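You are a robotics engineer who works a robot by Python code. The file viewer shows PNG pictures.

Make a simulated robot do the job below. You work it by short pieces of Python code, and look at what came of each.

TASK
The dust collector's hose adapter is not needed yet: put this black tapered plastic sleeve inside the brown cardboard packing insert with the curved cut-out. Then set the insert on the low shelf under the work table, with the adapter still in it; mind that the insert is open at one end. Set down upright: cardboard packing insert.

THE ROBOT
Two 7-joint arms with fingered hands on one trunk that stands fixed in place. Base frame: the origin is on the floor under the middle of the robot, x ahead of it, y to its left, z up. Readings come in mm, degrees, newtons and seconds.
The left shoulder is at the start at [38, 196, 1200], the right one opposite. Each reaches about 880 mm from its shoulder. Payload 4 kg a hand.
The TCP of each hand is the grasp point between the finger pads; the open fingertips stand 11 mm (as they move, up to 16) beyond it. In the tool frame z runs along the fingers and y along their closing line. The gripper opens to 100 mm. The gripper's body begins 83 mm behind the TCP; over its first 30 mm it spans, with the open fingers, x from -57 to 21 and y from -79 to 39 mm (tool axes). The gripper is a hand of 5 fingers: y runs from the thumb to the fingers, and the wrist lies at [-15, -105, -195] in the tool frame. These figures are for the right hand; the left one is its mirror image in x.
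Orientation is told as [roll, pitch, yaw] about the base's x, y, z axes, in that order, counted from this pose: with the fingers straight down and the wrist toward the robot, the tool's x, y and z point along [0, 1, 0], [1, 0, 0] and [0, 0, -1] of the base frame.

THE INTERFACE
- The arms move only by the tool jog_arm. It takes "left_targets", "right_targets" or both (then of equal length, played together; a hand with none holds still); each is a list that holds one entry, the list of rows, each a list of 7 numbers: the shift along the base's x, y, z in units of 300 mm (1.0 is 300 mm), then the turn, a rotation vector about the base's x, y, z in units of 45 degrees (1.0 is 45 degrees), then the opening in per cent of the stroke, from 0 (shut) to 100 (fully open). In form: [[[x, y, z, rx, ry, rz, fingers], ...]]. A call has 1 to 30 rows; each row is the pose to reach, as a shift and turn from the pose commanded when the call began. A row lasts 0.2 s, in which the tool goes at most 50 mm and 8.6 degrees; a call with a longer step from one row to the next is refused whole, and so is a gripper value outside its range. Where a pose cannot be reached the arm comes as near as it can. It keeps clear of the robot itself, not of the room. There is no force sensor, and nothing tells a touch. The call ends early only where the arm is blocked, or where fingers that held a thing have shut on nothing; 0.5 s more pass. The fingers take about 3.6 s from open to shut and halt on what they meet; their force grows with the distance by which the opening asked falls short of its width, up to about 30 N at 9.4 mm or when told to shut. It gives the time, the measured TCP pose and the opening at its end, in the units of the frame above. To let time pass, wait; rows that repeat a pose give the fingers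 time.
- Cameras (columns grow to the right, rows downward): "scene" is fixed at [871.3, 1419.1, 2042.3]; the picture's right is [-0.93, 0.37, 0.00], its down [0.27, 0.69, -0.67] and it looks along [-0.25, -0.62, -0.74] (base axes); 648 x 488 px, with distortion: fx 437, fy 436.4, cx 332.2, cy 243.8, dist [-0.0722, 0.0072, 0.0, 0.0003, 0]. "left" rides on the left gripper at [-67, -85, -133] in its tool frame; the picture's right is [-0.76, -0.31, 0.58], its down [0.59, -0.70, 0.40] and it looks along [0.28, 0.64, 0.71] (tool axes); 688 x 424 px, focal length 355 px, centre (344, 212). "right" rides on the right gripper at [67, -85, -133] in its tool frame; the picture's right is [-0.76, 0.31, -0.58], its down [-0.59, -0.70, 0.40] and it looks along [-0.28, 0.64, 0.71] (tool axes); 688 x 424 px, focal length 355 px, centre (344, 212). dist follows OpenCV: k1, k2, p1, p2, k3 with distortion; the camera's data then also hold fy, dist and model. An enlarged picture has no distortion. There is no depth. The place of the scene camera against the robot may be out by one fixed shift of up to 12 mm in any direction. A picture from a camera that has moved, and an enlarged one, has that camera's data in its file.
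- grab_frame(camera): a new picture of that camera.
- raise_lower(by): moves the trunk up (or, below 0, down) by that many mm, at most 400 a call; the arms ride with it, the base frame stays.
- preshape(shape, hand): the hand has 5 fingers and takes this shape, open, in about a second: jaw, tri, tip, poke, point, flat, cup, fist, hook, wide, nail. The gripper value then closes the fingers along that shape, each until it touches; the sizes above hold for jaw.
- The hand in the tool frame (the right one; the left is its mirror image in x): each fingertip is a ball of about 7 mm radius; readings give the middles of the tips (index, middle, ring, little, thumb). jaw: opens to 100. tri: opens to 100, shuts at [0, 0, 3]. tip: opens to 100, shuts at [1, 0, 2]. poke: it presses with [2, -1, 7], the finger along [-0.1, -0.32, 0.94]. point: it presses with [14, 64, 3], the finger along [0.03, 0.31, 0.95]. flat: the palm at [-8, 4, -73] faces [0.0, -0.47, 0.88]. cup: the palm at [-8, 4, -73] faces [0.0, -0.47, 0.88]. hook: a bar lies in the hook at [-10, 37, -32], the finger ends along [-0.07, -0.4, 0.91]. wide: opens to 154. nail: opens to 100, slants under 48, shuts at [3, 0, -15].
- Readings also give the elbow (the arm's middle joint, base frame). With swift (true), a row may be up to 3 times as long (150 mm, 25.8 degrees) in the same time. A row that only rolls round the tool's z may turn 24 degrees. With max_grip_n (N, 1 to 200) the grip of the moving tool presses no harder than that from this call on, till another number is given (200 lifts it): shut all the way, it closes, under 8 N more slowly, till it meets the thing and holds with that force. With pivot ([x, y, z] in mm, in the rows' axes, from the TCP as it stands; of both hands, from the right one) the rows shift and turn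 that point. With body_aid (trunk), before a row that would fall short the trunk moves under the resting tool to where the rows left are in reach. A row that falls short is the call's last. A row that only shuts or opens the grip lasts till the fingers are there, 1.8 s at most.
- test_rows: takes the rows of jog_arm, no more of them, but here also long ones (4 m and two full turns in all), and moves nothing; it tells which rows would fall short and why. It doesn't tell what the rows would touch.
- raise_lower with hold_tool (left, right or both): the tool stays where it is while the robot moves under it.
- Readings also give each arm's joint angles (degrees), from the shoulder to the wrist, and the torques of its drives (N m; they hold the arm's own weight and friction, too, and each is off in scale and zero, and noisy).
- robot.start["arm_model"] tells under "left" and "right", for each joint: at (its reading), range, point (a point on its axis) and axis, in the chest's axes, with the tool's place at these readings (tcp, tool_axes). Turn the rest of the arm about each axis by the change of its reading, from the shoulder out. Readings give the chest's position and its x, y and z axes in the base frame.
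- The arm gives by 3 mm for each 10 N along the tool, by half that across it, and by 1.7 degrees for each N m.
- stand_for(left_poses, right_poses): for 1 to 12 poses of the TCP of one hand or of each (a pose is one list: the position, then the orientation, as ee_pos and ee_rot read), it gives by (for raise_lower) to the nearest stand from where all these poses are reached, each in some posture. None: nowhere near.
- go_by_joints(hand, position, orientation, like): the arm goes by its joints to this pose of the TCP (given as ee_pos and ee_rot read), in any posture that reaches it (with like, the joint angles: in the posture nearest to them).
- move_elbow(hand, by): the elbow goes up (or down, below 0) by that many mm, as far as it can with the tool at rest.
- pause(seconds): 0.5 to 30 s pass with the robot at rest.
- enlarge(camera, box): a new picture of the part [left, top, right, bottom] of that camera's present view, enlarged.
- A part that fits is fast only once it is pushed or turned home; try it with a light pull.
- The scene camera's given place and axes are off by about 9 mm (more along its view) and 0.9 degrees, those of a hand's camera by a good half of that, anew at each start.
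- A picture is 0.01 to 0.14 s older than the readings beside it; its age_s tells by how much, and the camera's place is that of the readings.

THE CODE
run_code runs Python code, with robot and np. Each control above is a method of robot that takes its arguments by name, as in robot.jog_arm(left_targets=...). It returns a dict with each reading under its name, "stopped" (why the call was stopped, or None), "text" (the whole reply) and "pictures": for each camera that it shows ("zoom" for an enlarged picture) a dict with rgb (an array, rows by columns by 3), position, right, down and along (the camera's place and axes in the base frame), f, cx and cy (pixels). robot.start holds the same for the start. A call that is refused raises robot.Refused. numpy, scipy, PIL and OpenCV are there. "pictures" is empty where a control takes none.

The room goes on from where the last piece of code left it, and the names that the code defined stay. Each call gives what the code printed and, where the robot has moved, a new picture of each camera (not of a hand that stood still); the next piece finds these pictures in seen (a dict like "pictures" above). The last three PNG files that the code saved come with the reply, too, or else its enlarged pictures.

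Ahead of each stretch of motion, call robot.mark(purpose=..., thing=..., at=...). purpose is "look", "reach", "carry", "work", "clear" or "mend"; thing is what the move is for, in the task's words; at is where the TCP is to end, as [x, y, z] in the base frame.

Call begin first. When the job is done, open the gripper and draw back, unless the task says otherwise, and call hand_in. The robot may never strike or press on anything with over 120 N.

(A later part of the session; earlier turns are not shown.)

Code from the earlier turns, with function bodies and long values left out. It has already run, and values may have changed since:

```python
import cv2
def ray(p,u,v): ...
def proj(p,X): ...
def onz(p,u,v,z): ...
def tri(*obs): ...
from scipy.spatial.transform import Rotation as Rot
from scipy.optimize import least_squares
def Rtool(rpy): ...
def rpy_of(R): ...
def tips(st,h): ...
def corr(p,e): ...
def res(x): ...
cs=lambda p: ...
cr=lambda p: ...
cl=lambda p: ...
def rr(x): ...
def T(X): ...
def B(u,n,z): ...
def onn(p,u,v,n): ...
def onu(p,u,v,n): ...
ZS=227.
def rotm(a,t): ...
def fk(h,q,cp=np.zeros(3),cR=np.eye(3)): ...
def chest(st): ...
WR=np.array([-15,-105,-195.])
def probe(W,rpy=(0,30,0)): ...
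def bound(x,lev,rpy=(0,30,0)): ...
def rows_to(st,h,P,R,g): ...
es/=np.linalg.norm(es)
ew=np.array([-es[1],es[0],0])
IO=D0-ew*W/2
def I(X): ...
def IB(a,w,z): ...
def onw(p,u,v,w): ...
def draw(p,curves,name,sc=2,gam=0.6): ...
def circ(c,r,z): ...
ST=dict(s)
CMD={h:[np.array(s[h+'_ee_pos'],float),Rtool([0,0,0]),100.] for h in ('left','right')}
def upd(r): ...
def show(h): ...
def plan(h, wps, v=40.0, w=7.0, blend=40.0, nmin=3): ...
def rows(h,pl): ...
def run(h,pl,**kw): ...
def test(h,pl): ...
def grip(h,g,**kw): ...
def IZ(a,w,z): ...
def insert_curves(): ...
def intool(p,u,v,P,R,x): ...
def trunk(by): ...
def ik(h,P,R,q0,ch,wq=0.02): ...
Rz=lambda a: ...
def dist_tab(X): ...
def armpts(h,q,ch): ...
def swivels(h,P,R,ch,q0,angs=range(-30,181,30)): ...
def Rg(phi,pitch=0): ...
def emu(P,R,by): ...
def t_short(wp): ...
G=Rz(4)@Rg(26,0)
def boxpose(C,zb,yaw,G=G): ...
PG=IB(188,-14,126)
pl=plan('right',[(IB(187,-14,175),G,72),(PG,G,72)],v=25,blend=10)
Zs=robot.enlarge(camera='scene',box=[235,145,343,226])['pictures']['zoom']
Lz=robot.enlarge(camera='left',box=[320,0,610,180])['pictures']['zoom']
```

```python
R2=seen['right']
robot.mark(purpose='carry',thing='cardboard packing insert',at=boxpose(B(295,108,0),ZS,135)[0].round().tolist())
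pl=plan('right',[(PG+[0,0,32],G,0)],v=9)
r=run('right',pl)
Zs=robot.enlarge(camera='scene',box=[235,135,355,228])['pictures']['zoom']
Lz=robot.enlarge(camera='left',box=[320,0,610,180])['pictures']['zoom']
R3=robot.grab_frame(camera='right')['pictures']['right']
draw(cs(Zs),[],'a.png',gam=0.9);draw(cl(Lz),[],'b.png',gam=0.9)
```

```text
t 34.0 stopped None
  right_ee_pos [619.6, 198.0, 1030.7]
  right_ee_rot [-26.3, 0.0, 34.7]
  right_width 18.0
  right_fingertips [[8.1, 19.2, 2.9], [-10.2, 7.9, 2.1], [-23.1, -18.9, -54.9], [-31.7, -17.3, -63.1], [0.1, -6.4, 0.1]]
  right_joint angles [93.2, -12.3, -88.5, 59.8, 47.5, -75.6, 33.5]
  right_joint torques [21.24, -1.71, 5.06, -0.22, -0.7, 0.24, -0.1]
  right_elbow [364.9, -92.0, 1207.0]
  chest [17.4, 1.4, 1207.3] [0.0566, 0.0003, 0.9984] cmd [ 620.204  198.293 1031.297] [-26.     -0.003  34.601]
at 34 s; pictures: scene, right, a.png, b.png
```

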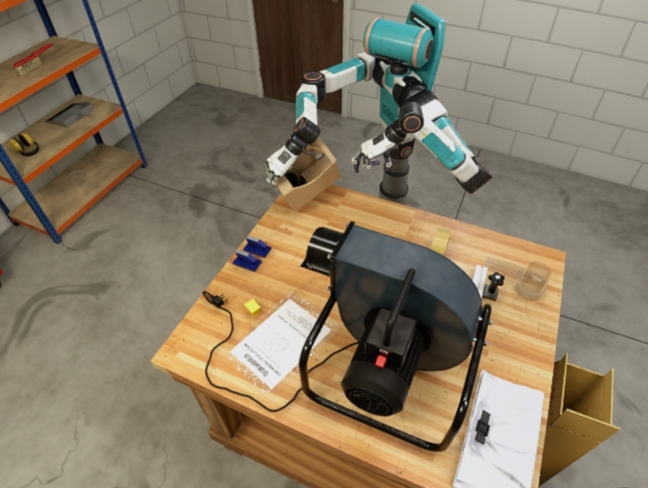

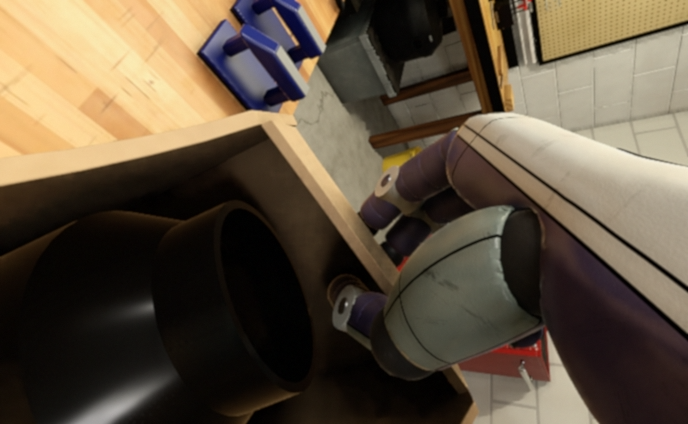

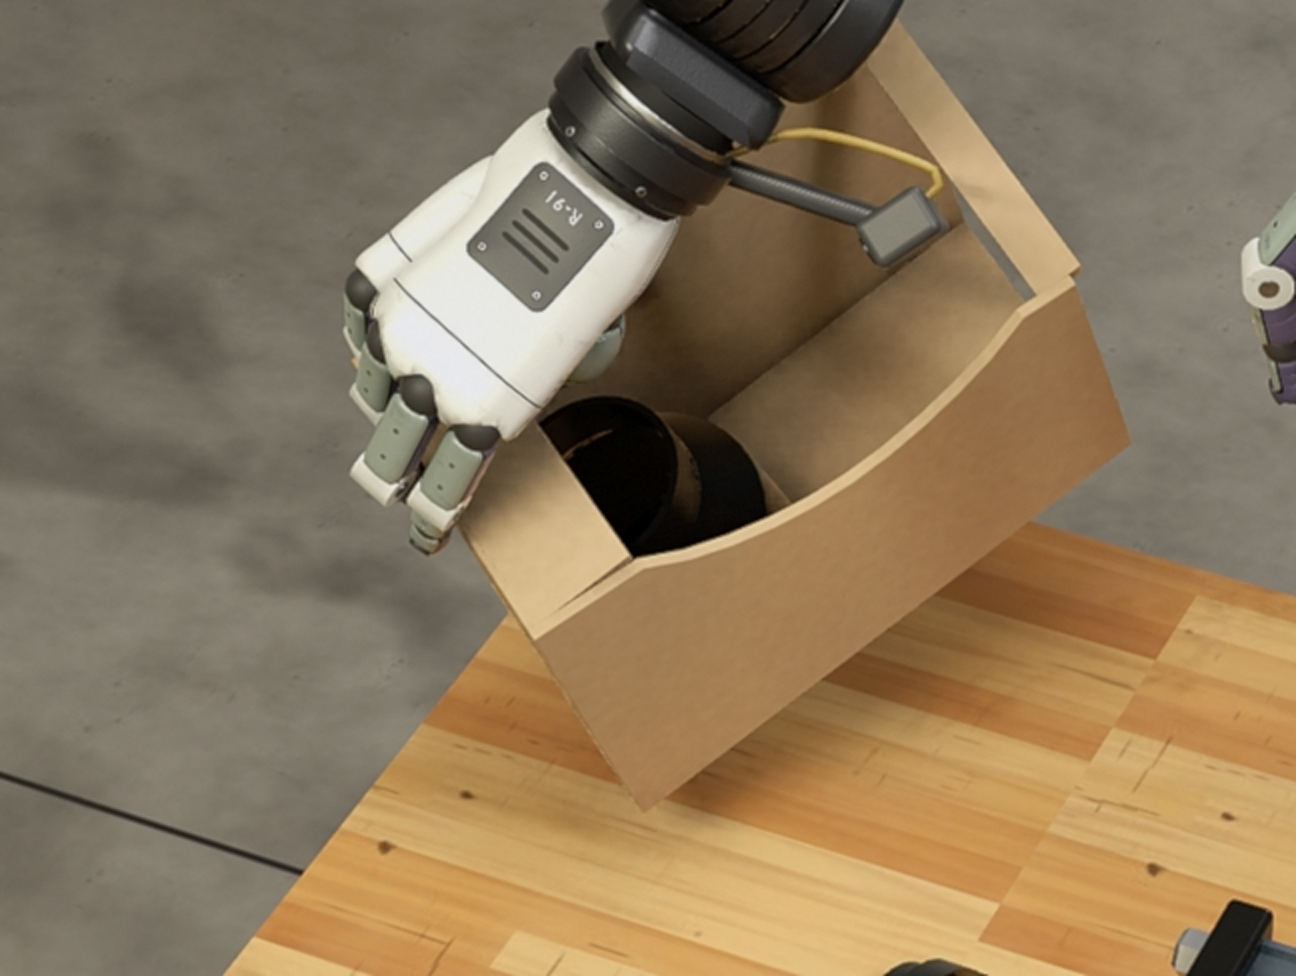

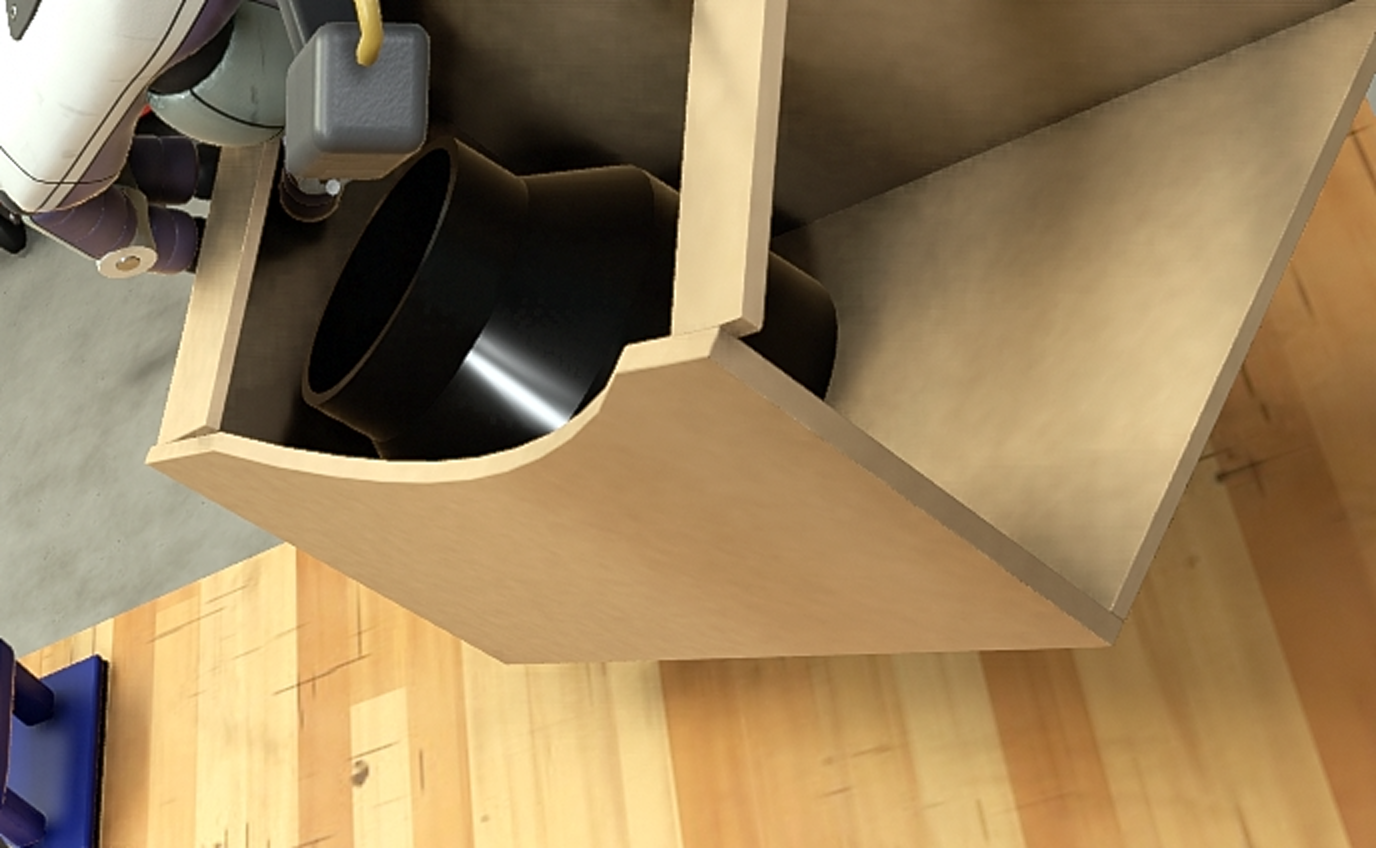

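```python
g=robot.grab_frame(camera='right');print(g['text'])
R4=g['pictures']['right']
Lz2=robot.enlarge(camera='left',box=[320,0,610,180])['pictures']['zoom']
print(np.abs(cv2.GaussianBlur(Lz2['rgb'],(5,5),0).astype(int)-cv2.GaussianBlur(Lz['rgb'],(5,5),0)).mean())
MP={'B':(204.5,61.8,129),'B0':(223.4,61.8,0),'D0':(0,61.8,0),'D':(-14,61.8,102),'C0':(0,-61.8,0),'A':(202.2,-61.8,151.5),'A0':(223.4,-61.8,0),'fB':(162.2,57,127),'fA':(162.2,-57,150.3),'N1':(162,61.8,124),'N2':(7,61.8,105),'sD':(-19.5,56.5,101),'sD2':(-1.7,56.5,103.2),'C':(-21,-62,150)}
def fitbox(ob,x0=np.zeros(6)):
    Ri=np.stack([es,ew,[0,0,1]],1)
    def f(x):
        R=Ri@Rot.from_euler('xyz',x[3:],degrees=True).as_matrix();t=IO+Ri@x[:3]
        return np.concatenate([proj(p,t+R@np.array(MP[n]))[0]-[u,v] for p,n,u,v in ob])
    so=least_squares(f,x0);x=so.x;print('box s,w,z,roll,pitch,yaw',x.round(1),'res',so.fun.round(0))
    return IO+Ri@x[:3],Ri@Rot.from_euler('xyz',x[3:],degrees=True).as_matrix()
a=cs(Zs);b=cl(Lz)
tb,Rb=fitbox([(a,'B',536/2,638/2),(a,'B0',645/2,812/2),(a,'D0',1130/2,441/2),(a,'D',1074/2,284/2),(b,'B',146/2,462/2),(b,'B0',507/2,663/2),(b,'D0',1113/2,645/2),(b,'D',709/2,358/2),(b,'N2',617/2,373/2)])
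def box_curves(t,R): return [t+I(c)@R.T for c in insert_curves()]
print('corners',{k:(tb+Rb@np.array(MP[k])).round(0).tolist() for k in ('A0','B0','C0','D0')})
print('tips in box',((tips(ST,'right')-tb)@Rb).round(1))
draw(cr(R4),box_curves(tb,Rb),'a.png',gam=0.7)
Zr=robot.enlarge(camera='right',box=[280,130,540,400])['pictures']['zoom'];draw(cr(Zr),[],'b.png',gam=0.6)
Zl=robot.enlarge(camera='left',box=[310,0,425,75])['pictures']['zoom'];draw(cl(Zl),[],'c.png',gam=0.6)
```

```text
taken
6.331486763200234
box s,w,z,roll,pitch,yaw [-27.3  81.4 142.9 -11.8  27.5 -26.3] res [-0. -0. -1. -1.  1. -0.  0. -0.  1.  1. -1.  0. -1. -1.  0. -0.  0.  0.]
corners {'A0': [594.0, 126.0, 924.0], 'B0': [574.0, 246.0, 902.0], 'C0': [397.0, 111.0, 1027.0], 'D0': [376.0, 231.0, 1005.0]}
tips in box [[216.4  -0.9 124.2]
 [210.9 -21.5 127.2]
 [158.  -30.7 162.6]
 [155.9 -35.7 173.3]
 [196.7 -17.9 117.2]]
at 34 s; pictures: a.png, b.png, c.png
```

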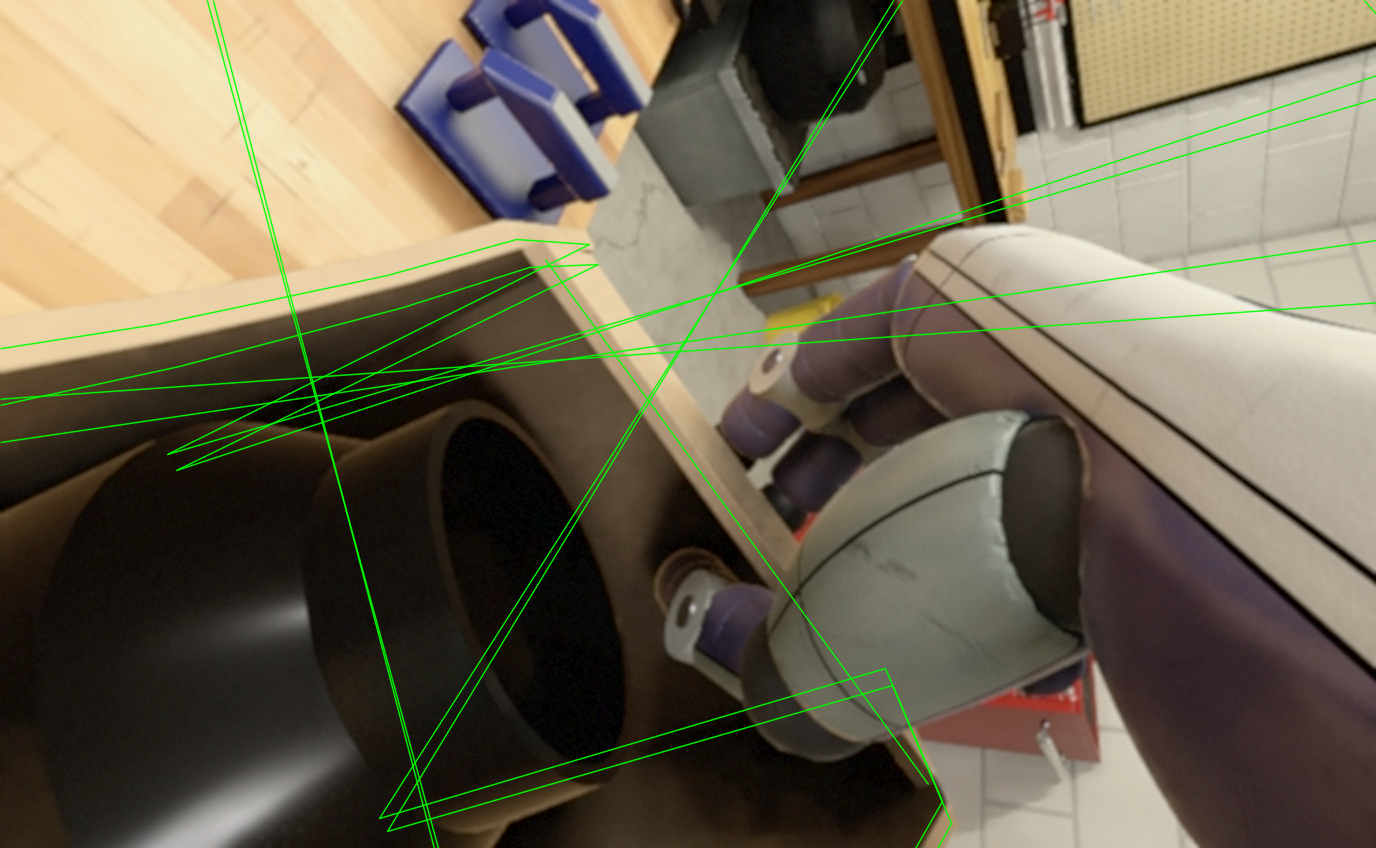

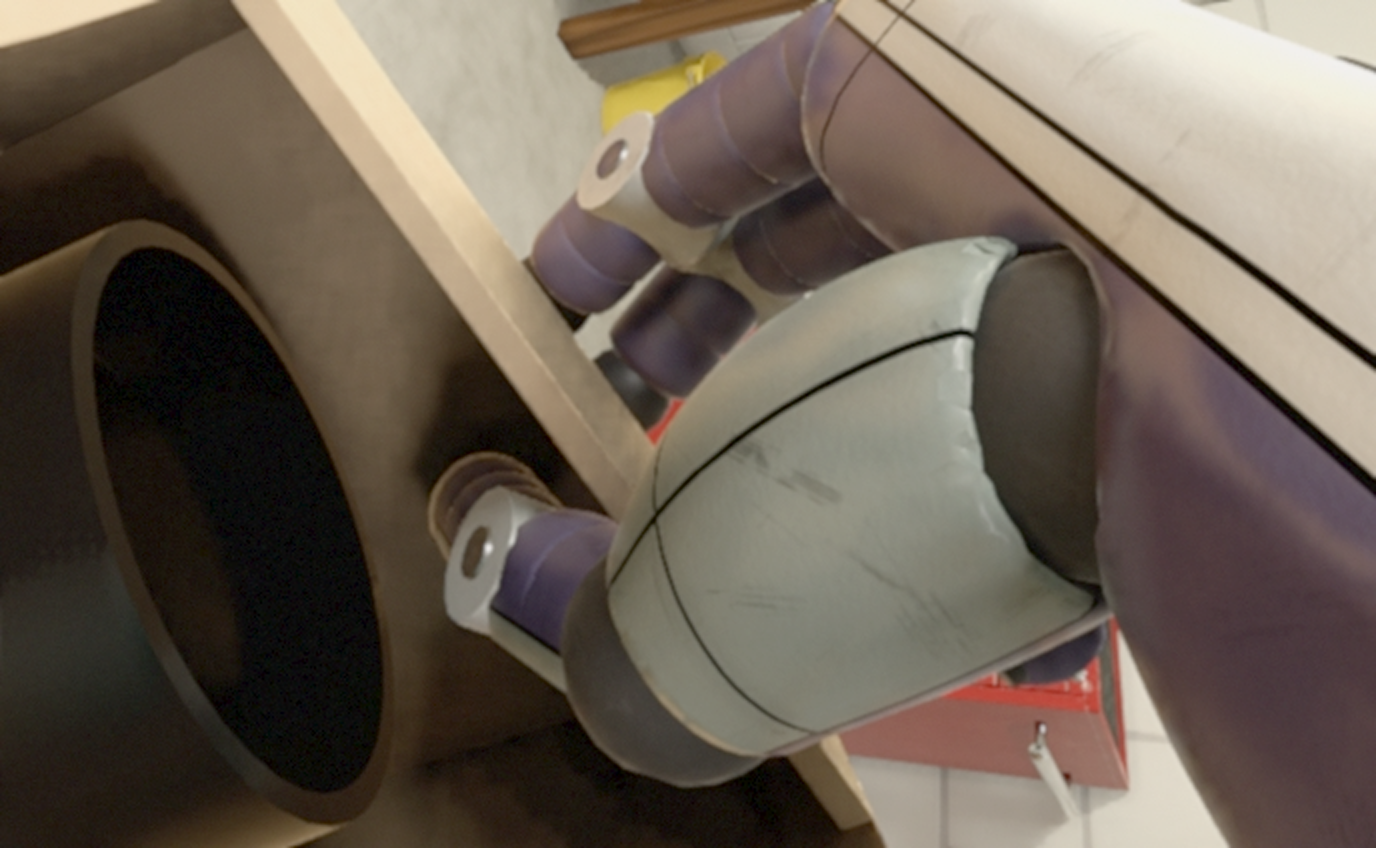

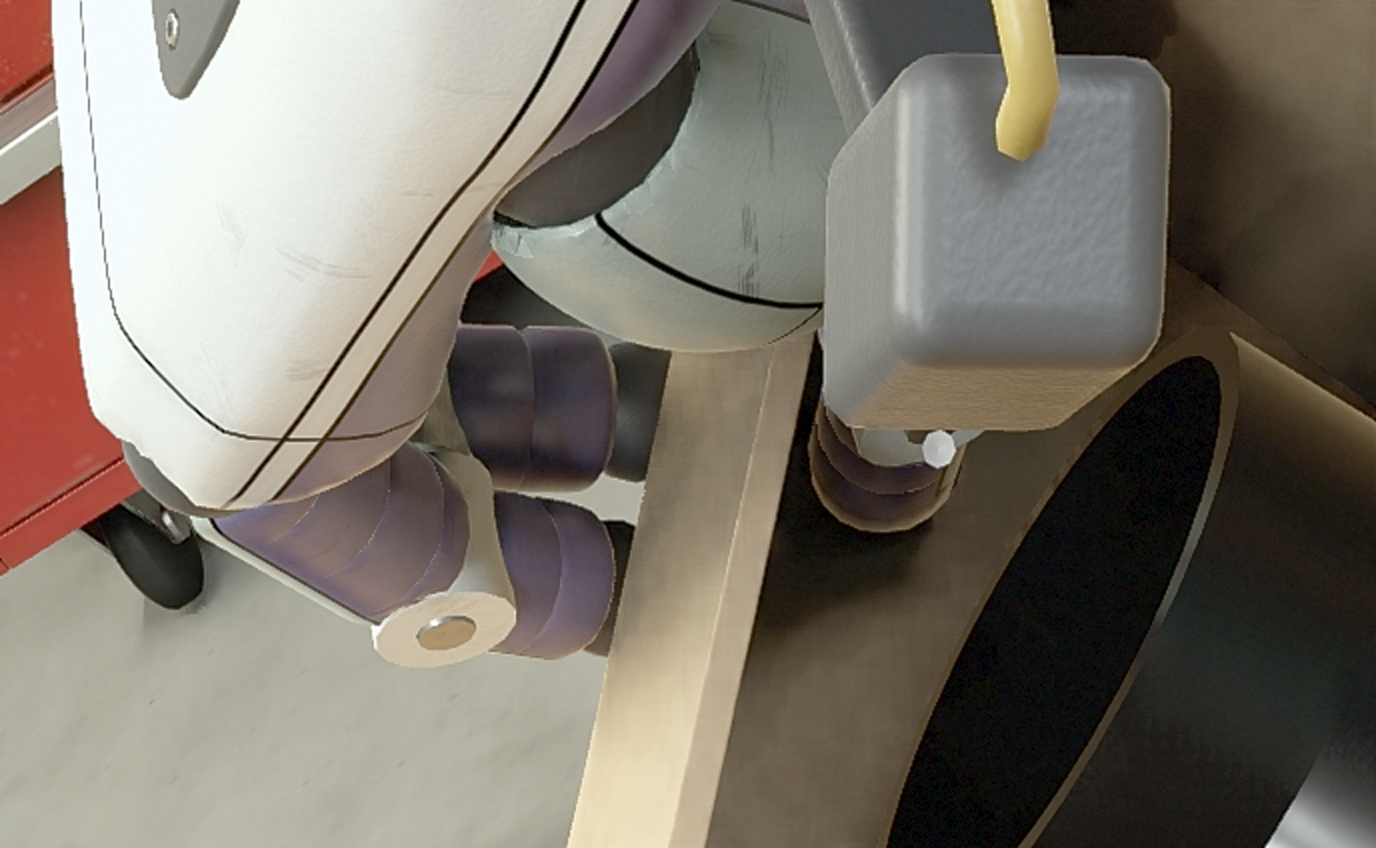

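```python
print(robot.test_rows(right_targets=[[[0,0,0,0,0,0,0]]])['text']);print(tips(ST,'right'))
Zs=robot.enlarge(camera='scene',box=[245,130,365,223])['pictures']['zoom']
Lz3=robot.enlarge(camera='left',box=[320,0,610,180])['pictures']['zoom']
print(np.abs(cv2.GaussianBlur(Lz2['rgb'],(5,5),0).astype(int)-cv2.GaussianBlur(Lz3['rgb'],(5,5),0)).mean())
R5=robot.grab_frame(camera='right')['pictures']['right']
draw(cs(Zs),[],'a.png',gam=0.9);draw(cl(Lz3),[],'b.png',gam=0.9);draw(cr(R5),[],'c.png',gam=0.7)
```

```text
every row is in reach
right fingertips at the last pose, as now bent (base frame): [[633.0, 214.0, 1025.0], [632.0, 195.0, 1034.0], [603.0, 190.0, 1091.0], [607.0, 188.0, 1102.0], [615.0, 195.0, 1031.0]]
[[ 631.983  213.844 1024.511]
 [ 631.83   194.215 1033.337]
 [ 602.003  190.213 1090.152]
 [ 605.639  187.773 1101.314]
 [ 614.312  194.394 1030.566]]
9.441780477548633
at 34 s; pictures: scene, a.png, b.png, c.png
```

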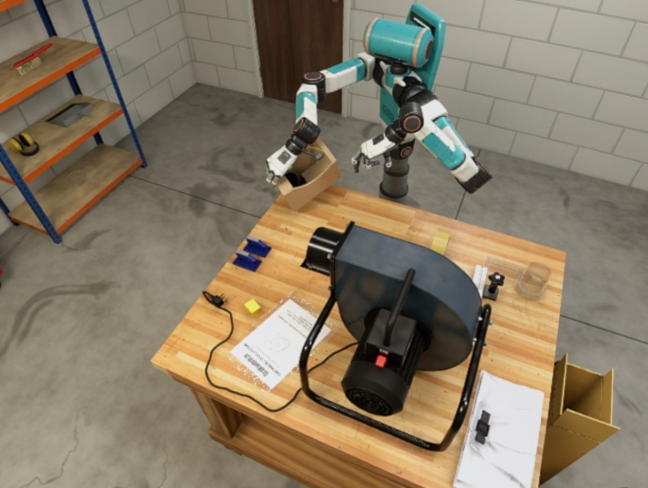

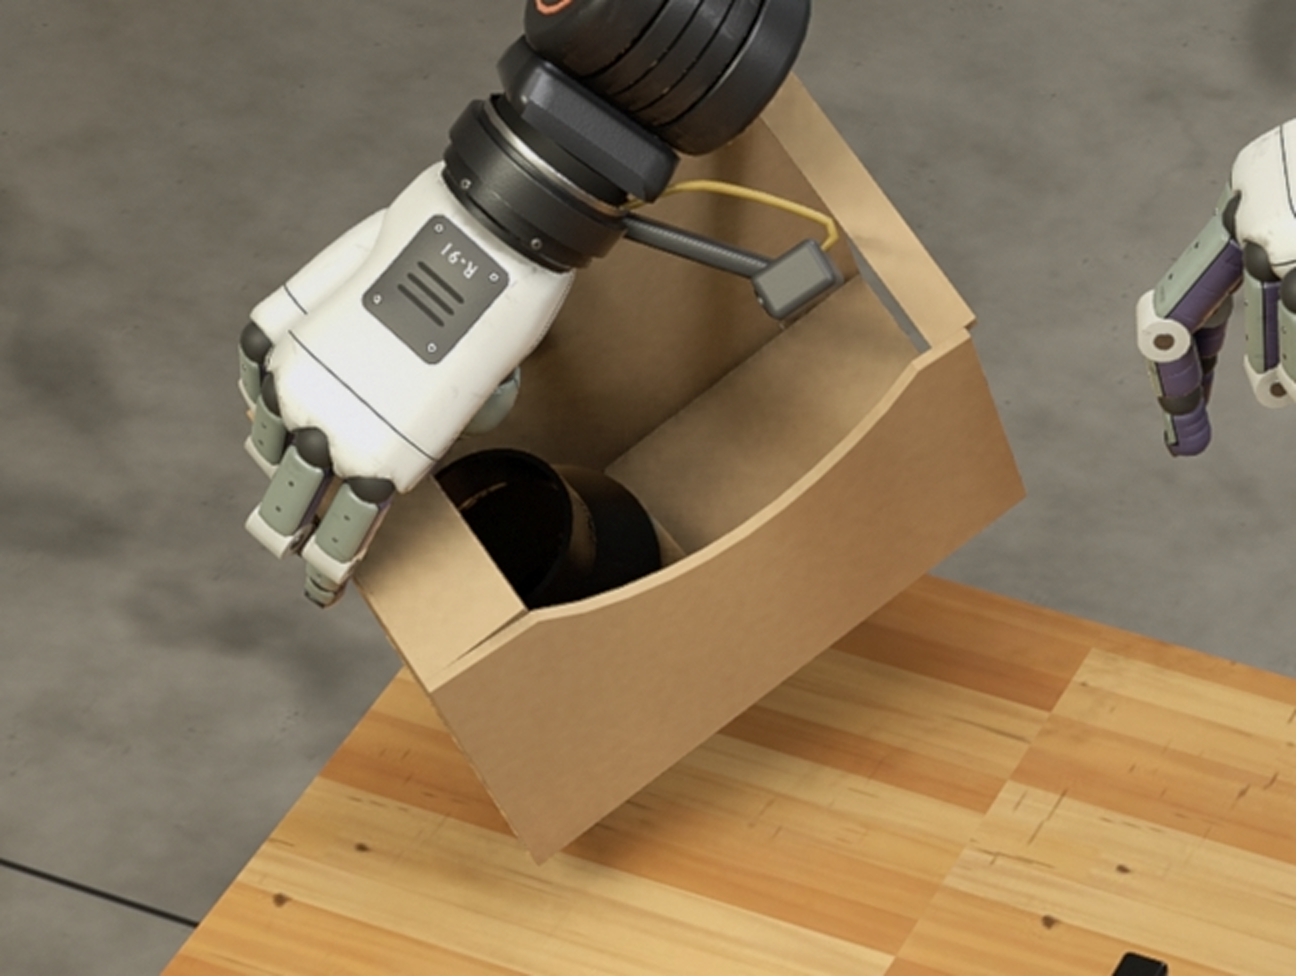

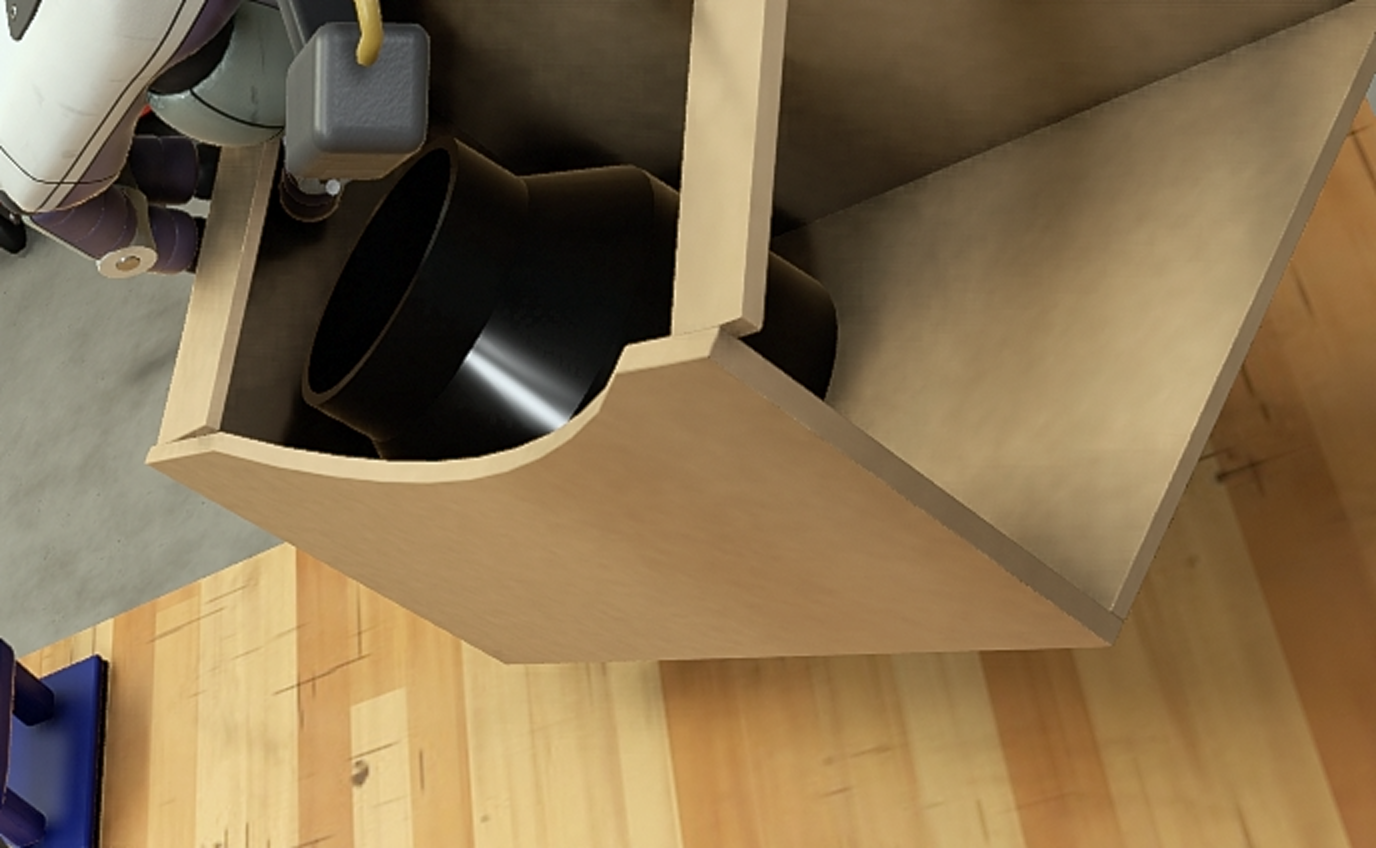

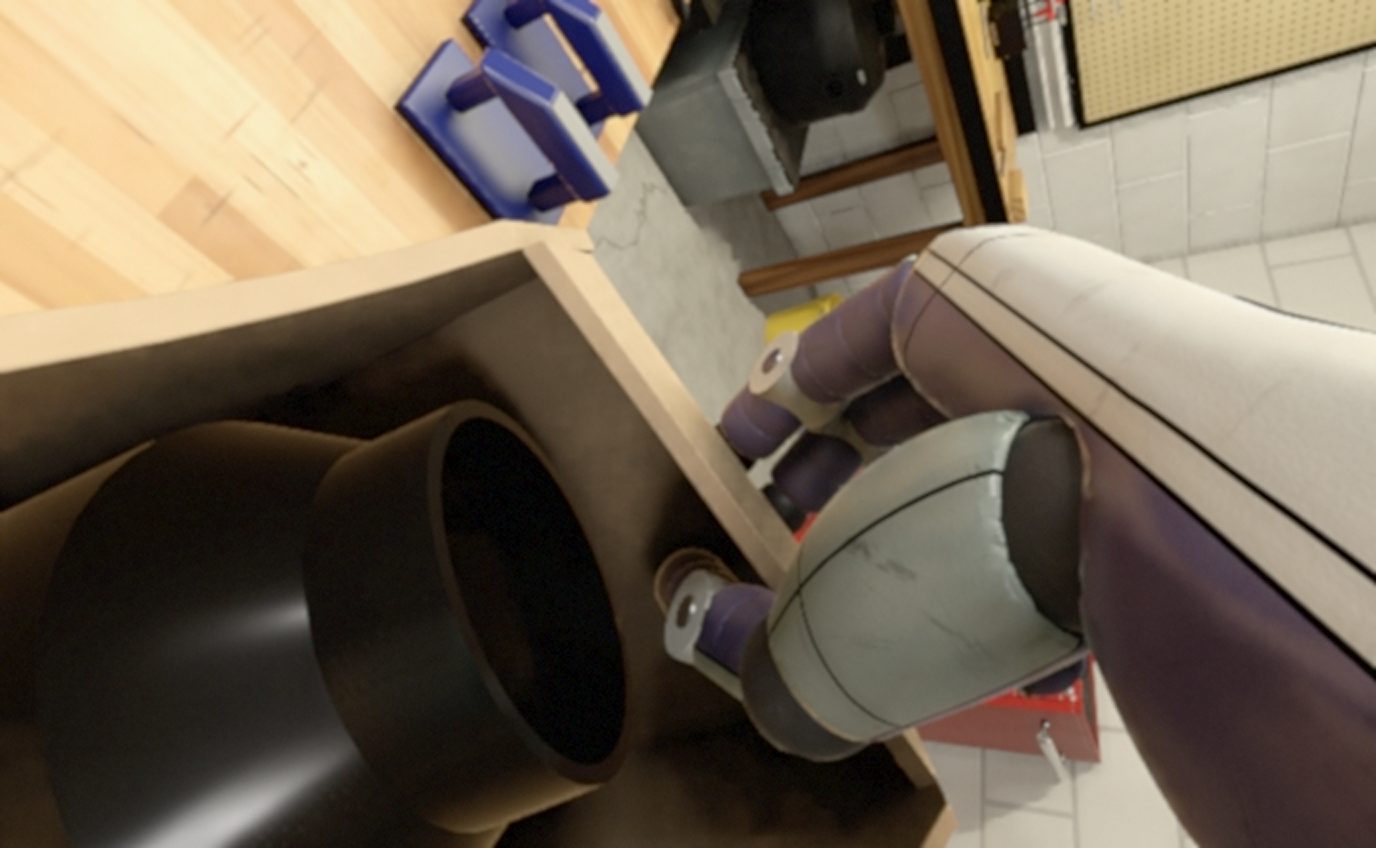

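```python
Pm=np.array(ST['right_ee_pos']);Rm=Rtool(ST['right_ee_rot'])
Pb=Rb.T@(Pm-tb);Gb=Rb.T@Rm   # tool in box frame
print('tcp',Pb,'wrist',Pb+Gb@WR,'cam',Pb+Gb@np.array([67,-98,-151]),'hand axis',Gb@[0,.602,.799]);print(Gb)
def bpose(C,zb,yaw,pitch=0,roll=0):
    # C: middle of the insert's floor (s=112), zb: height of its lowest corner
    R=Rot.from_euler('xyz',[roll,pitch,yaw],degrees=True).as_matrix()
    t=np.array([C[0],C[1],0.])-R@np.array([112,0,0.])
    t[2]+=zb-min((t+R@np.array(MP[k]))[2] for k in ('A0','B0','C0','D0'))
    return t+R@Pb,R@Gb
def boxof(P,R): Rq=R@Gb.T;return P-Rq@Pb,Rq
def boxpts(P,R):
    t,Rq=boxof(P,R);K=np.array([MP[k] for k in ('A0','B0','D0','C0','A','B','D','C')]);Ed=[(0,1),(1,2),(2,3),(3,0),(4,5),(5,6),(6,7),(7,4),(0,4),(1,5),(2,6),(3,7),(0,2),(1,3)]
    return t+np.concatenate([np.linspace(K[i],K[j],12) for i,j in Ed])@Rq.T
def swivels(h,P,R,ch,q0,angs=range(60,181,30)):
    S=fk(h,q0,*ch)[2][1];Wp=P+R@(WR*([1,1,1] if h=='right' else [-1,1,1]));a=Wp-S;D=np.linalg.norm(a);a/=D
    l=(344.6**2-318.3**2+D*D)/2/D;rad=np.sqrt(max(0,344.6**2-l*l))
    up=np.array([0,0,1.])-a*a[2];up/=np.linalg.norm(up);out=np.cross(a,up)*(1 if h=='right' else -1)
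    print('  D',round(D),'wrist',T(Wp).round(0))
    for an in angs:
        El=S+a*l+rad*(np.cos(np.radians(an))*up+np.sin(np.radians(an))*out)
        def f(q):
            p,Rq,Pj,_=fk(h,q,*ch);return np.r_[p-P,200*Rot.from_matrix(Rq@R.T).as_rotvec(),(Pj[3]-El)*.5]
        so=least_squares(f,q0,bounds=([-200,-89,-200,11,-400,-170,-400],[250,89,200,170,400,0,400]))
        print('   ',an,so.x.round(0),round(np.linalg.norm(so.fun),1),'elbow',T(El).round(0),'clear',dist_tab(armpts(h,so.x,ch)).round(0))
qf=np.array([60,-10,-80,60,40,-40,0.])
for yaw in (135,110,90,70,45):
    P,R=bpose(B(0,0,0),ZS,yaw);bp=T(boxpts(P,R));low=bp[bp[:,2]<ZS+1]
    n=50-low[:,1].min();u=175-bp[:,0].min()
    print(yaw,u,n);swivels('right',*bpose(B(u,n,0),ZS,yaw),trunk(-295),qf)
```

```text
tcp [201.523 -15.328 120.458] wrist [  4.746 -26.62  222.567] cam [ 20.788  38.205 157.38 ] hand axis [ 0.95   0.063 -0.307]
[[-0.198  0.765  0.612]
 [ 0.88   0.414 -0.233]
 [-0.432  0.493 -0.756]]
135 308.0 111.8000000000001
  D 704 wrist [201. 138. 450.]
    60 [  59.  -35. -150.   12.  192.  -63. -157.] 30.8 elbow [ 164. -118.  669.] clear [200. 123.  56. 227.]
    90 [  59.  -35. -150.   12.  192.  -63. -157.] 30.8 elbow [ 164. -118.  669.] clear [200. 123.  56. 227.]
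    120 [  59.  -35. -150.   12.  192.  -63. -157.] 30.8 elbow [ 164. -118.  669.] clear [200. 123.  56. 227.]
    150 [  59.  -35. -150.   12.  192.  -63. -157.] 30.8 elbow [ 164. -118.  669.] clear [200. 123.  56. 227.]
    180 [  59.  -35. -150.   12.  192.  -63. -157.] 30.8 elbow [ 164. -118.  669.] clear [200. 123.  56. 227.]
110 321.74126790379785 153.3430665538234
  D 701 wrist [213. 132. 450.]
    60 [  57.  -35. -136.   12.  194.  -43. -158.] 31.2 elbow [ 171. -121.  669.] clear [203. 130.  69. 228.]
    90 [  57.  -35. -136.   12.  194.  -43. -158.] 31.2 elbow [ 171. -121.  669.] clear [203. 130.  69. 228.]
    120 [  57.  -35. -136.   12.  194.  -43. -158.] 31.2 elbow [ 171. -121.  669.] clear [203. 130.  69. 228.]
    150 [  57.  -35. -136.   12.  194.  -43. -158.] 31.2 elbow [ 171. -121.  669.] clear [203. 130.  69. 228.]
    180 [  57.  -35. -136.   12.  194.  -43. -158.] 31.2 elbow [ 171. -121.  669.] clear [203. 130.  69. 228.]
90 312.88582233137686 172.8951585702219
  D 689 wrist [218. 116. 450.]
    60 [  55.  -34. -122.   12.  198.  -31. -165.] 24.0 elbow [ 174. -129.  669.] clear [208. 140.  74. 223.]
    90 [  55.  -34. -122.   12.  198.  -31. -165.] 24.0 elbow [ 174. -129.  669.] clear [208. 140.  74. 223.]
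    120 [  55.  -34. -122.   12.  198.  -31. -165.] 24.0 elbow [ 174. -129.  669.] clear [208. 140.  74. 223.]
    150 [  55.  -34. -122.   12.  198.  -31. -165.] 24.0 elbow [ 174. -129.  669.] clear [208. 140.  74. 223.]
    180 [  55.  -34. -122.   12.  198.  -31. -165.] 24.0 elbow [ 174. -129.  669.] clear [208. 140.  74. 223.]
70 287.39931160778536 177.6242807236801
  D 672 wrist [218.  92. 450.]
    60 [  51.  -32. -101.   11.  204.  -23. -185.] 8.6 elbow [ 174. -141.  668.] clear [216. 156.  75. 213.]
    90 [  51.  -32. -101.   11.  204.  -23. -185.] 8.6 elbow [ 174. -141.  668.] clear [216. 156.  75. 213.]
    120 [  51.  -32. -101.   11.  204.  -23. -185.] 8.6 elbow [ 174. -141.  668.] clear [216. 156.  75. 213.]
    150 [  51.  -32. -101.   11.  204.  -23. -185.] 8.6 elbow [ 174. -141.  668.] clear [216. 156.  75. 213.]
    180 [  51.  -32. -101.   11.  204.  -23. -185.] 8.6 elbow [ 174. -141.  668.] clear [216. 156.  75. 213.]
45 237.0 162.0000000000001
  D 645 wrist [210.  55. 450.]
    60 [  68.  -30. -155.   38.  -29.  -43.  122.] 0.1 elbow [ 109. -121.  695.] clear [182. 122.  56. 206.]
    90 [  62.  -22. -129.   38.  -48.  -37.  110.] 0.1 elbow [  94. -145.  668.] clear [219. 157.  58. 206.]
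    120 [  53.  -18. -104.   38.  -68.  -29.  101.] 0.1 elbow [  99. -174.  640.] clear [257. 194.  64. 206.]
    150 [ 44. -18. -78.  38. -93. -19.  97.] 0.1 elbow [ 123. -199.  620.] clear [286. 221.  72. 206.]
    180 [  35.  -22.  -53.   38. -138.  -10.  114.] 0.1 elbow [ 160. -214.  613.] clear [299. 230.  80. 206.]
at 34 s; pictures: none, as the robot has not moved
```

```python
for by in (-320,-345):
  for yaw in (45,30,10,-15):
    P,R=bpose(B(0,0,0),ZS,yaw);bp=T(boxpts(P,R));low=bp[bp[:,2]<ZS+1]
    n=48-low[:,1].min();u=max(170-bp[bp[:,1]+n<150,0].min(),240-T(P+R@WR)[0])
    print(by,yaw,u,n);swivels('right',*bpose(B(u,n,0),ZS,yaw),trunk(by),np.array([60,-20,-110,50,-50,-40,100.]),angs=(80,100,120,150))
print('left')
for by in (-320,-345):
    swivels('left',CMD['left'][0],CMD['left'][1],trunk(by),np.array(ST['left_joint angles']),angs=(0,30,60,90,120,150))
Zb=robot.enlarge(camera='scene',box=[350,40,500,200])['pictures']['zoom']
Pj=fk('left',ST['left_joint angles'],*chest(ST))[2];p=cs(Zb);t=np.linspace(0,2*np.pi,50)
draw(p,[c+60*(np.outer(np.cos(t),p['right'])+np.outer(np.sin(t),p['down'])) for c in Pj[[1,3,5]]]+[Pj],'a.png',gam=0.8)
```

```text
-320 45 266.6202013116402 160.0000000000001
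  D 626 wrist [240.  53. 450.]
    80 [  71.  -25. -138.   49.  -31.  -46.  105.] 0.1 elbow [  82. -116.  669.] clear [200. 136.  63. 206.]
    100 [  64.  -20. -123.   49.  -42.  -41.   95.] 0.1 elbow [  75. -141.  642.] clear [235. 170.  69. 206.]
    120 [  57.  -17. -107.   49.  -53.  -35.   86.] 0.1 elbow [  81. -167.  616.] clear [267. 204.  78. 206.]
    150 [ 44. -16. -82.  49. -69. -24.  74.] 0.1 elbow [ 112. -204.  587.] clear [305. 238.  93. 206.]
-320 30 237.9536493610778 172.17870953171152
  D 633 wrist [240.  62. 450.]
    80 [  70.  -27. -138.   45.  -20.  -55.  103.] 0.1 elbow [  91. -115.  668.] clear [201. 135.  61. 206.]
    100 [  64.  -22. -122.   45.  -33.  -52.   94.] 0.1 elbow [  85. -138.  643.] clear [232. 167.  67. 206.]
    120 [  57.  -19. -106.   45.  -46.  -46.   86.] 0.1 elbow [  90. -162.  619.] clear [262. 198.  75. 206.]
    150 [ 45. -18. -82.  45. -66. -37.  76.] 0.1 elbow [ 119. -195.  593.] clear [297. 231.  90. 206.]
-320 10 226.27593140073728 175.19205272686182
  D 646 wrist [266.  72. 450.]
    80 [  66.  -32. -141.   37.   -4.  -67.  102.] 0.2 elbow [ 127. -116.  666.] clear [203. 136.  78. 206.]
    100 [  61.  -28. -125.   37.  -20.  -66.   95.] 0.2 elbow [ 122. -133.  646.] clear [227. 160.  83. 206.]
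    120 [  55.  -25. -108.   37.  -36.  -63.   89.] 0.2 elbow [ 125. -151.  628.] clear [250. 185.  92. 206.]
    150 [ 45. -24. -84.  37. -60. -55.  81.] 0.1 elbow [ 146. -177.  607.] clear [279. 216. 107. 206.]
-320 -15 279.78704132654616 157.52036995387834
  D 679 wrist [359.  81. 450.]
    80 [  35.  -50.   32.   11. -180.  -66.  100.] 12.2 elbow [ 243. -144.  657.] clear [227. 162. 181. 214.]
    100 [  35.  -50.   32.   11. -180.  -66.  100.] 12.2 elbow [ 243. -144.  657.] clear [227. 162. 181. 214.]
    120 [  35.  -50.   32.   11. -180.  -66.  100.] 12.2 elbow [ 243. -144.  657.] clear [227. 162. 181. 214.]
    150 [  35.  -50.   32.   11. -180.  -66.  100.] 12.2 elbow [ 243. -144.  657.] clear [227. 162. 181. 214.]
-345 45 266.6202013116402 160.0000000000001
  D 606 wrist [240.  53. 450.]
    80 [  78.  -24. -137.   59.  -27.  -51.  100.] 0.1 elbow [ 56. -99. 660.] clear [198. 130.  51. 206.]
    100 [  70.  -18. -122.   59.  -36.  -46.   89.] 0.1 elbow [  46. -129.  625.] clear [239. 173.  59. 206.]
    120 [  61.  -14. -107.   59.  -45.  -39.   78.] 0.1 elbow [  53. -162.  593.] clear [278. 214.  71. 206.]
    150 [ 47. -13. -83.  59. -56. -27.  60.] 0.1 elbow [  91. -208.  556.] clear [321. 251.  89. 206.]
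-345 30 237.9536493610778 172.17870953171152
  D 612 wrist [240.  62. 450.]
    80 [  77.  -25. -136.   56.  -16.  -61.   99.] 0.1 elbow [ 62. -98. 659.] clear [198. 130.  47. 206.]
    100 [  70.  -19. -121.   56.  -29.  -57.   89.] 0.1 elbow [  54. -126.  626.] clear [237. 170.  55. 206.]
    120 [  61.  -16. -106.   56.  -40.  -51.   79.] 0.1 elbow [  60. -157.  595.] clear [274. 209.  67. 206.]
    150 [ 47. -15. -83.  56. -57. -40.  66.] 0.1 elbow [  96. -200.  560.] clear [315. 247.  86. 206.]
-345 10 226.27593140073728 175.19205272686182
  D 625 wrist [266.  72. 450.]
    80 [  75.  -30. -139.   49.   -2.  -74.  101.] 0.1 elbow [ 93. -96. 658.] clear [197. 128.  58. 206.]
    100 [  68.  -25. -123.   49.  -17.  -73.   92.] 0.1 elbow [  85. -119.  629.] clear [232. 163.  67. 206.]
    120 [  60.  -21. -108.   49.  -33.  -69.   83.] 0.1 elbow [  90. -145.  601.] clear [264. 198.  79. 206.]
    150 [ 47. -20. -85.  49. -55. -60.  73.] 0.1 elbow [ 119. -183.  571.] clear [301. 237. 101. 206.]
-345 -15 279.78704132654616 157.52036995387834
  D 661 wrist [359.  81. 450.]
    80 [  56.  -46. -155.   19.   21.  -84.  102.] 0.2 elbow [ 219. -125.  648.] clear [222. 148. 149. 206.]
    100 [  53.  -43. -137.   19.    1.  -85.   99.] 0.2 elbow [ 217. -130.  641.] clear [229. 159. 150. 206.]
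    120 [  50.  -41. -119.   19.  -18.  -85.   95.] 0.2 elbow [ 217. -136.  634.] clear [238. 170. 156. 206.]
    150 [ 44. -40. -94.  19. -47. -82.  91.] 0.2 elbow [ 222. -145.  627.] clear [249. 185. 169. 206.]
left
  D 554 wrist [ 493.  161. 1355.]
    0 [ 218.   15. -200.   70.  177.  -96.  -41.] 72.7 elbow [ 394. -112. 1225.] clear [108. 137. 310. 665.]
    30 [-142.    6.  139.   77.  197.  -93.  -57.] 0.0 elbow [ 486. -123. 1212.] clear [108. 137. 310. 665.]
    60 [-133.   21.  161.   77.  174.  -91.  -38.] 0.0 elbow [ 568.  -93. 1178.] clear [108. 137. 310. 665.]
    90 [-131.   39.  184.   77.  153.  -97.  -20.] 0.0 elbow [ 617.  -28. 1131.] clear [106. 137. 310. 665.]
    120 [-133.   50.  200.   78.  141. -102.  -10.] 18.8 elbow [ 621.   54. 1084.] clear [ 96. 135. 310. 665.]
    150 [ 188.   65.  -93.   77.  115. -124.    8.] 0.0 elbow [ 578.  130. 1050.] clear [ 61. 107. 310. 665.]
  D 574 wrist [ 493.  161. 1355.]
    0 [ 219.   15. -200.   63.  178. -102.  -41.] 67.8 elbow [ 389.  -97. 1200.] clear [100. 122. 297. 639.]
    30 [-142.    6.  138.   71.  198.  -98.  -57.] 0.0 elbow [ 473. -110. 1189.] clear [100. 122. 297. 639.]
    60 [-133.   20.  161.   71.  176.  -96.  -39.] 0.0 elbow [ 549.  -83. 1159.] clear [100. 122. 297. 639.]
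    90 [-131.   36.  185.   71.  155. -101.  -21.] 0.0 elbow [ 597.  -25. 1118.] clear [ 93. 122. 297. 639.]
    120 [ 221.   52. -144.   71.  135. -111.   -6.] 0.0 elbow [ 603.   51. 1078.] clear [ 71. 111. 297. 639.]
    150 [ 195.   61.  -97.   71.  116. -126.    5.] 0.0 elbow [ 566.  122. 1048.] clear [ 45.  90. 297. 639.]
at 34 s; pictures: a.png
```

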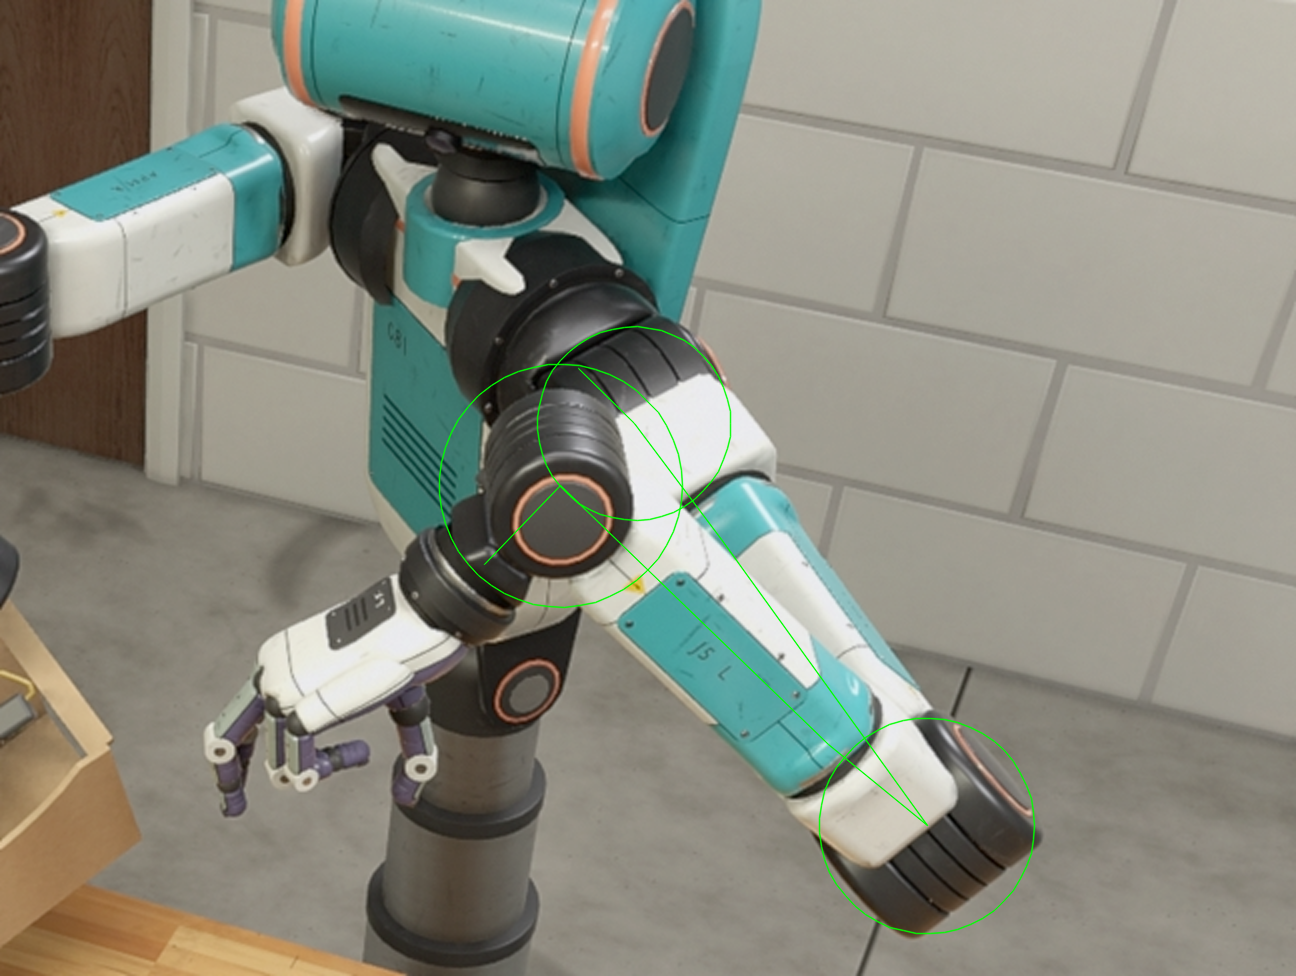

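```python
P1,R1_=bpose([525,135],905,15,pitch=8)
pl=plan('right',[(P1,R1_,0)],v=30,w=5)
print([dist_tab(boxpts(P,R))[0].round() for P,R,g in pl],P1,rpy_of(R1_))
PF,RF=bpose(B(268,162,0),ZS,45)
robot.mark(purpose='carry',thing='cardboard packing insert',at=PF.round().tolist())
if test('right',pl):
    r=run('right',pl)
    Zs=robot.enlarge(camera='scene',box=[235,120,365,225])['pictures']['zoom']
    Lz=robot.enlarge(camera='left',box=[320,0,640,190])['pictures']['zoom']
    cv=box_curves(*boxof(np.array(ST['right_ee_pos']),Rtool(ST['right_ee_rot'])))
    draw(cs(Zs),cv,'a.png',gam=0.9);draw(cl(Lz),cv,'b.png',gam=0.9)
```

```text
[np.float64(29.0), np.float64(29.0), np.float64(29.0), np.float64(29.0), np.float64(29.0), np.float64(30.0), np.float64(31.0), np.float64(32.0)] [ 630.791  147.478 1027.331] [-25.62  -22.415  41.601]
8 rows: every row is in reach
right fingertips at the last pose, as now bent (base frame): [[642.0, 165.0, 1029.0], [642.0, 144.0, 1033.0], [599.0, 123.0, 1075.0], [600.0, 118.0, 1086.0], [627.0, 144.0, 1025.0]]
t 36.0 stopped None
  right_ee_pos [630.7, 146.6, 1027.6]
  right_ee_rot [-25.4, -22.4, 41.4]
  right_width 16.0
  right_fingertips [[8.1, 18.6, 3.2], [-10.2, 7.9, 2.1], [-23.1, -18.9, -54.9], [-31.7, -17.3, -63.1], [0.1, -7.5, 0.6]]
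  right_joint angles [87.9, 8.7, -91.9, 89.4, 22.4, -63.6, 53.4]
  right_joint torques [21.13, -2.56, 7.0, 0.21, -0.9, 0.34, 0.02]
  right_elbow [380.2, -218.1, 1172.8]
  chest [17.7, 0.9, 1206.8] [0.0563, 0.0, 0.9984] cmd [ 630.791  147.478 1027.331] [-25.62  -22.415  41.601]
at 36 s; pictures: scene, right, a.png, b.png
```

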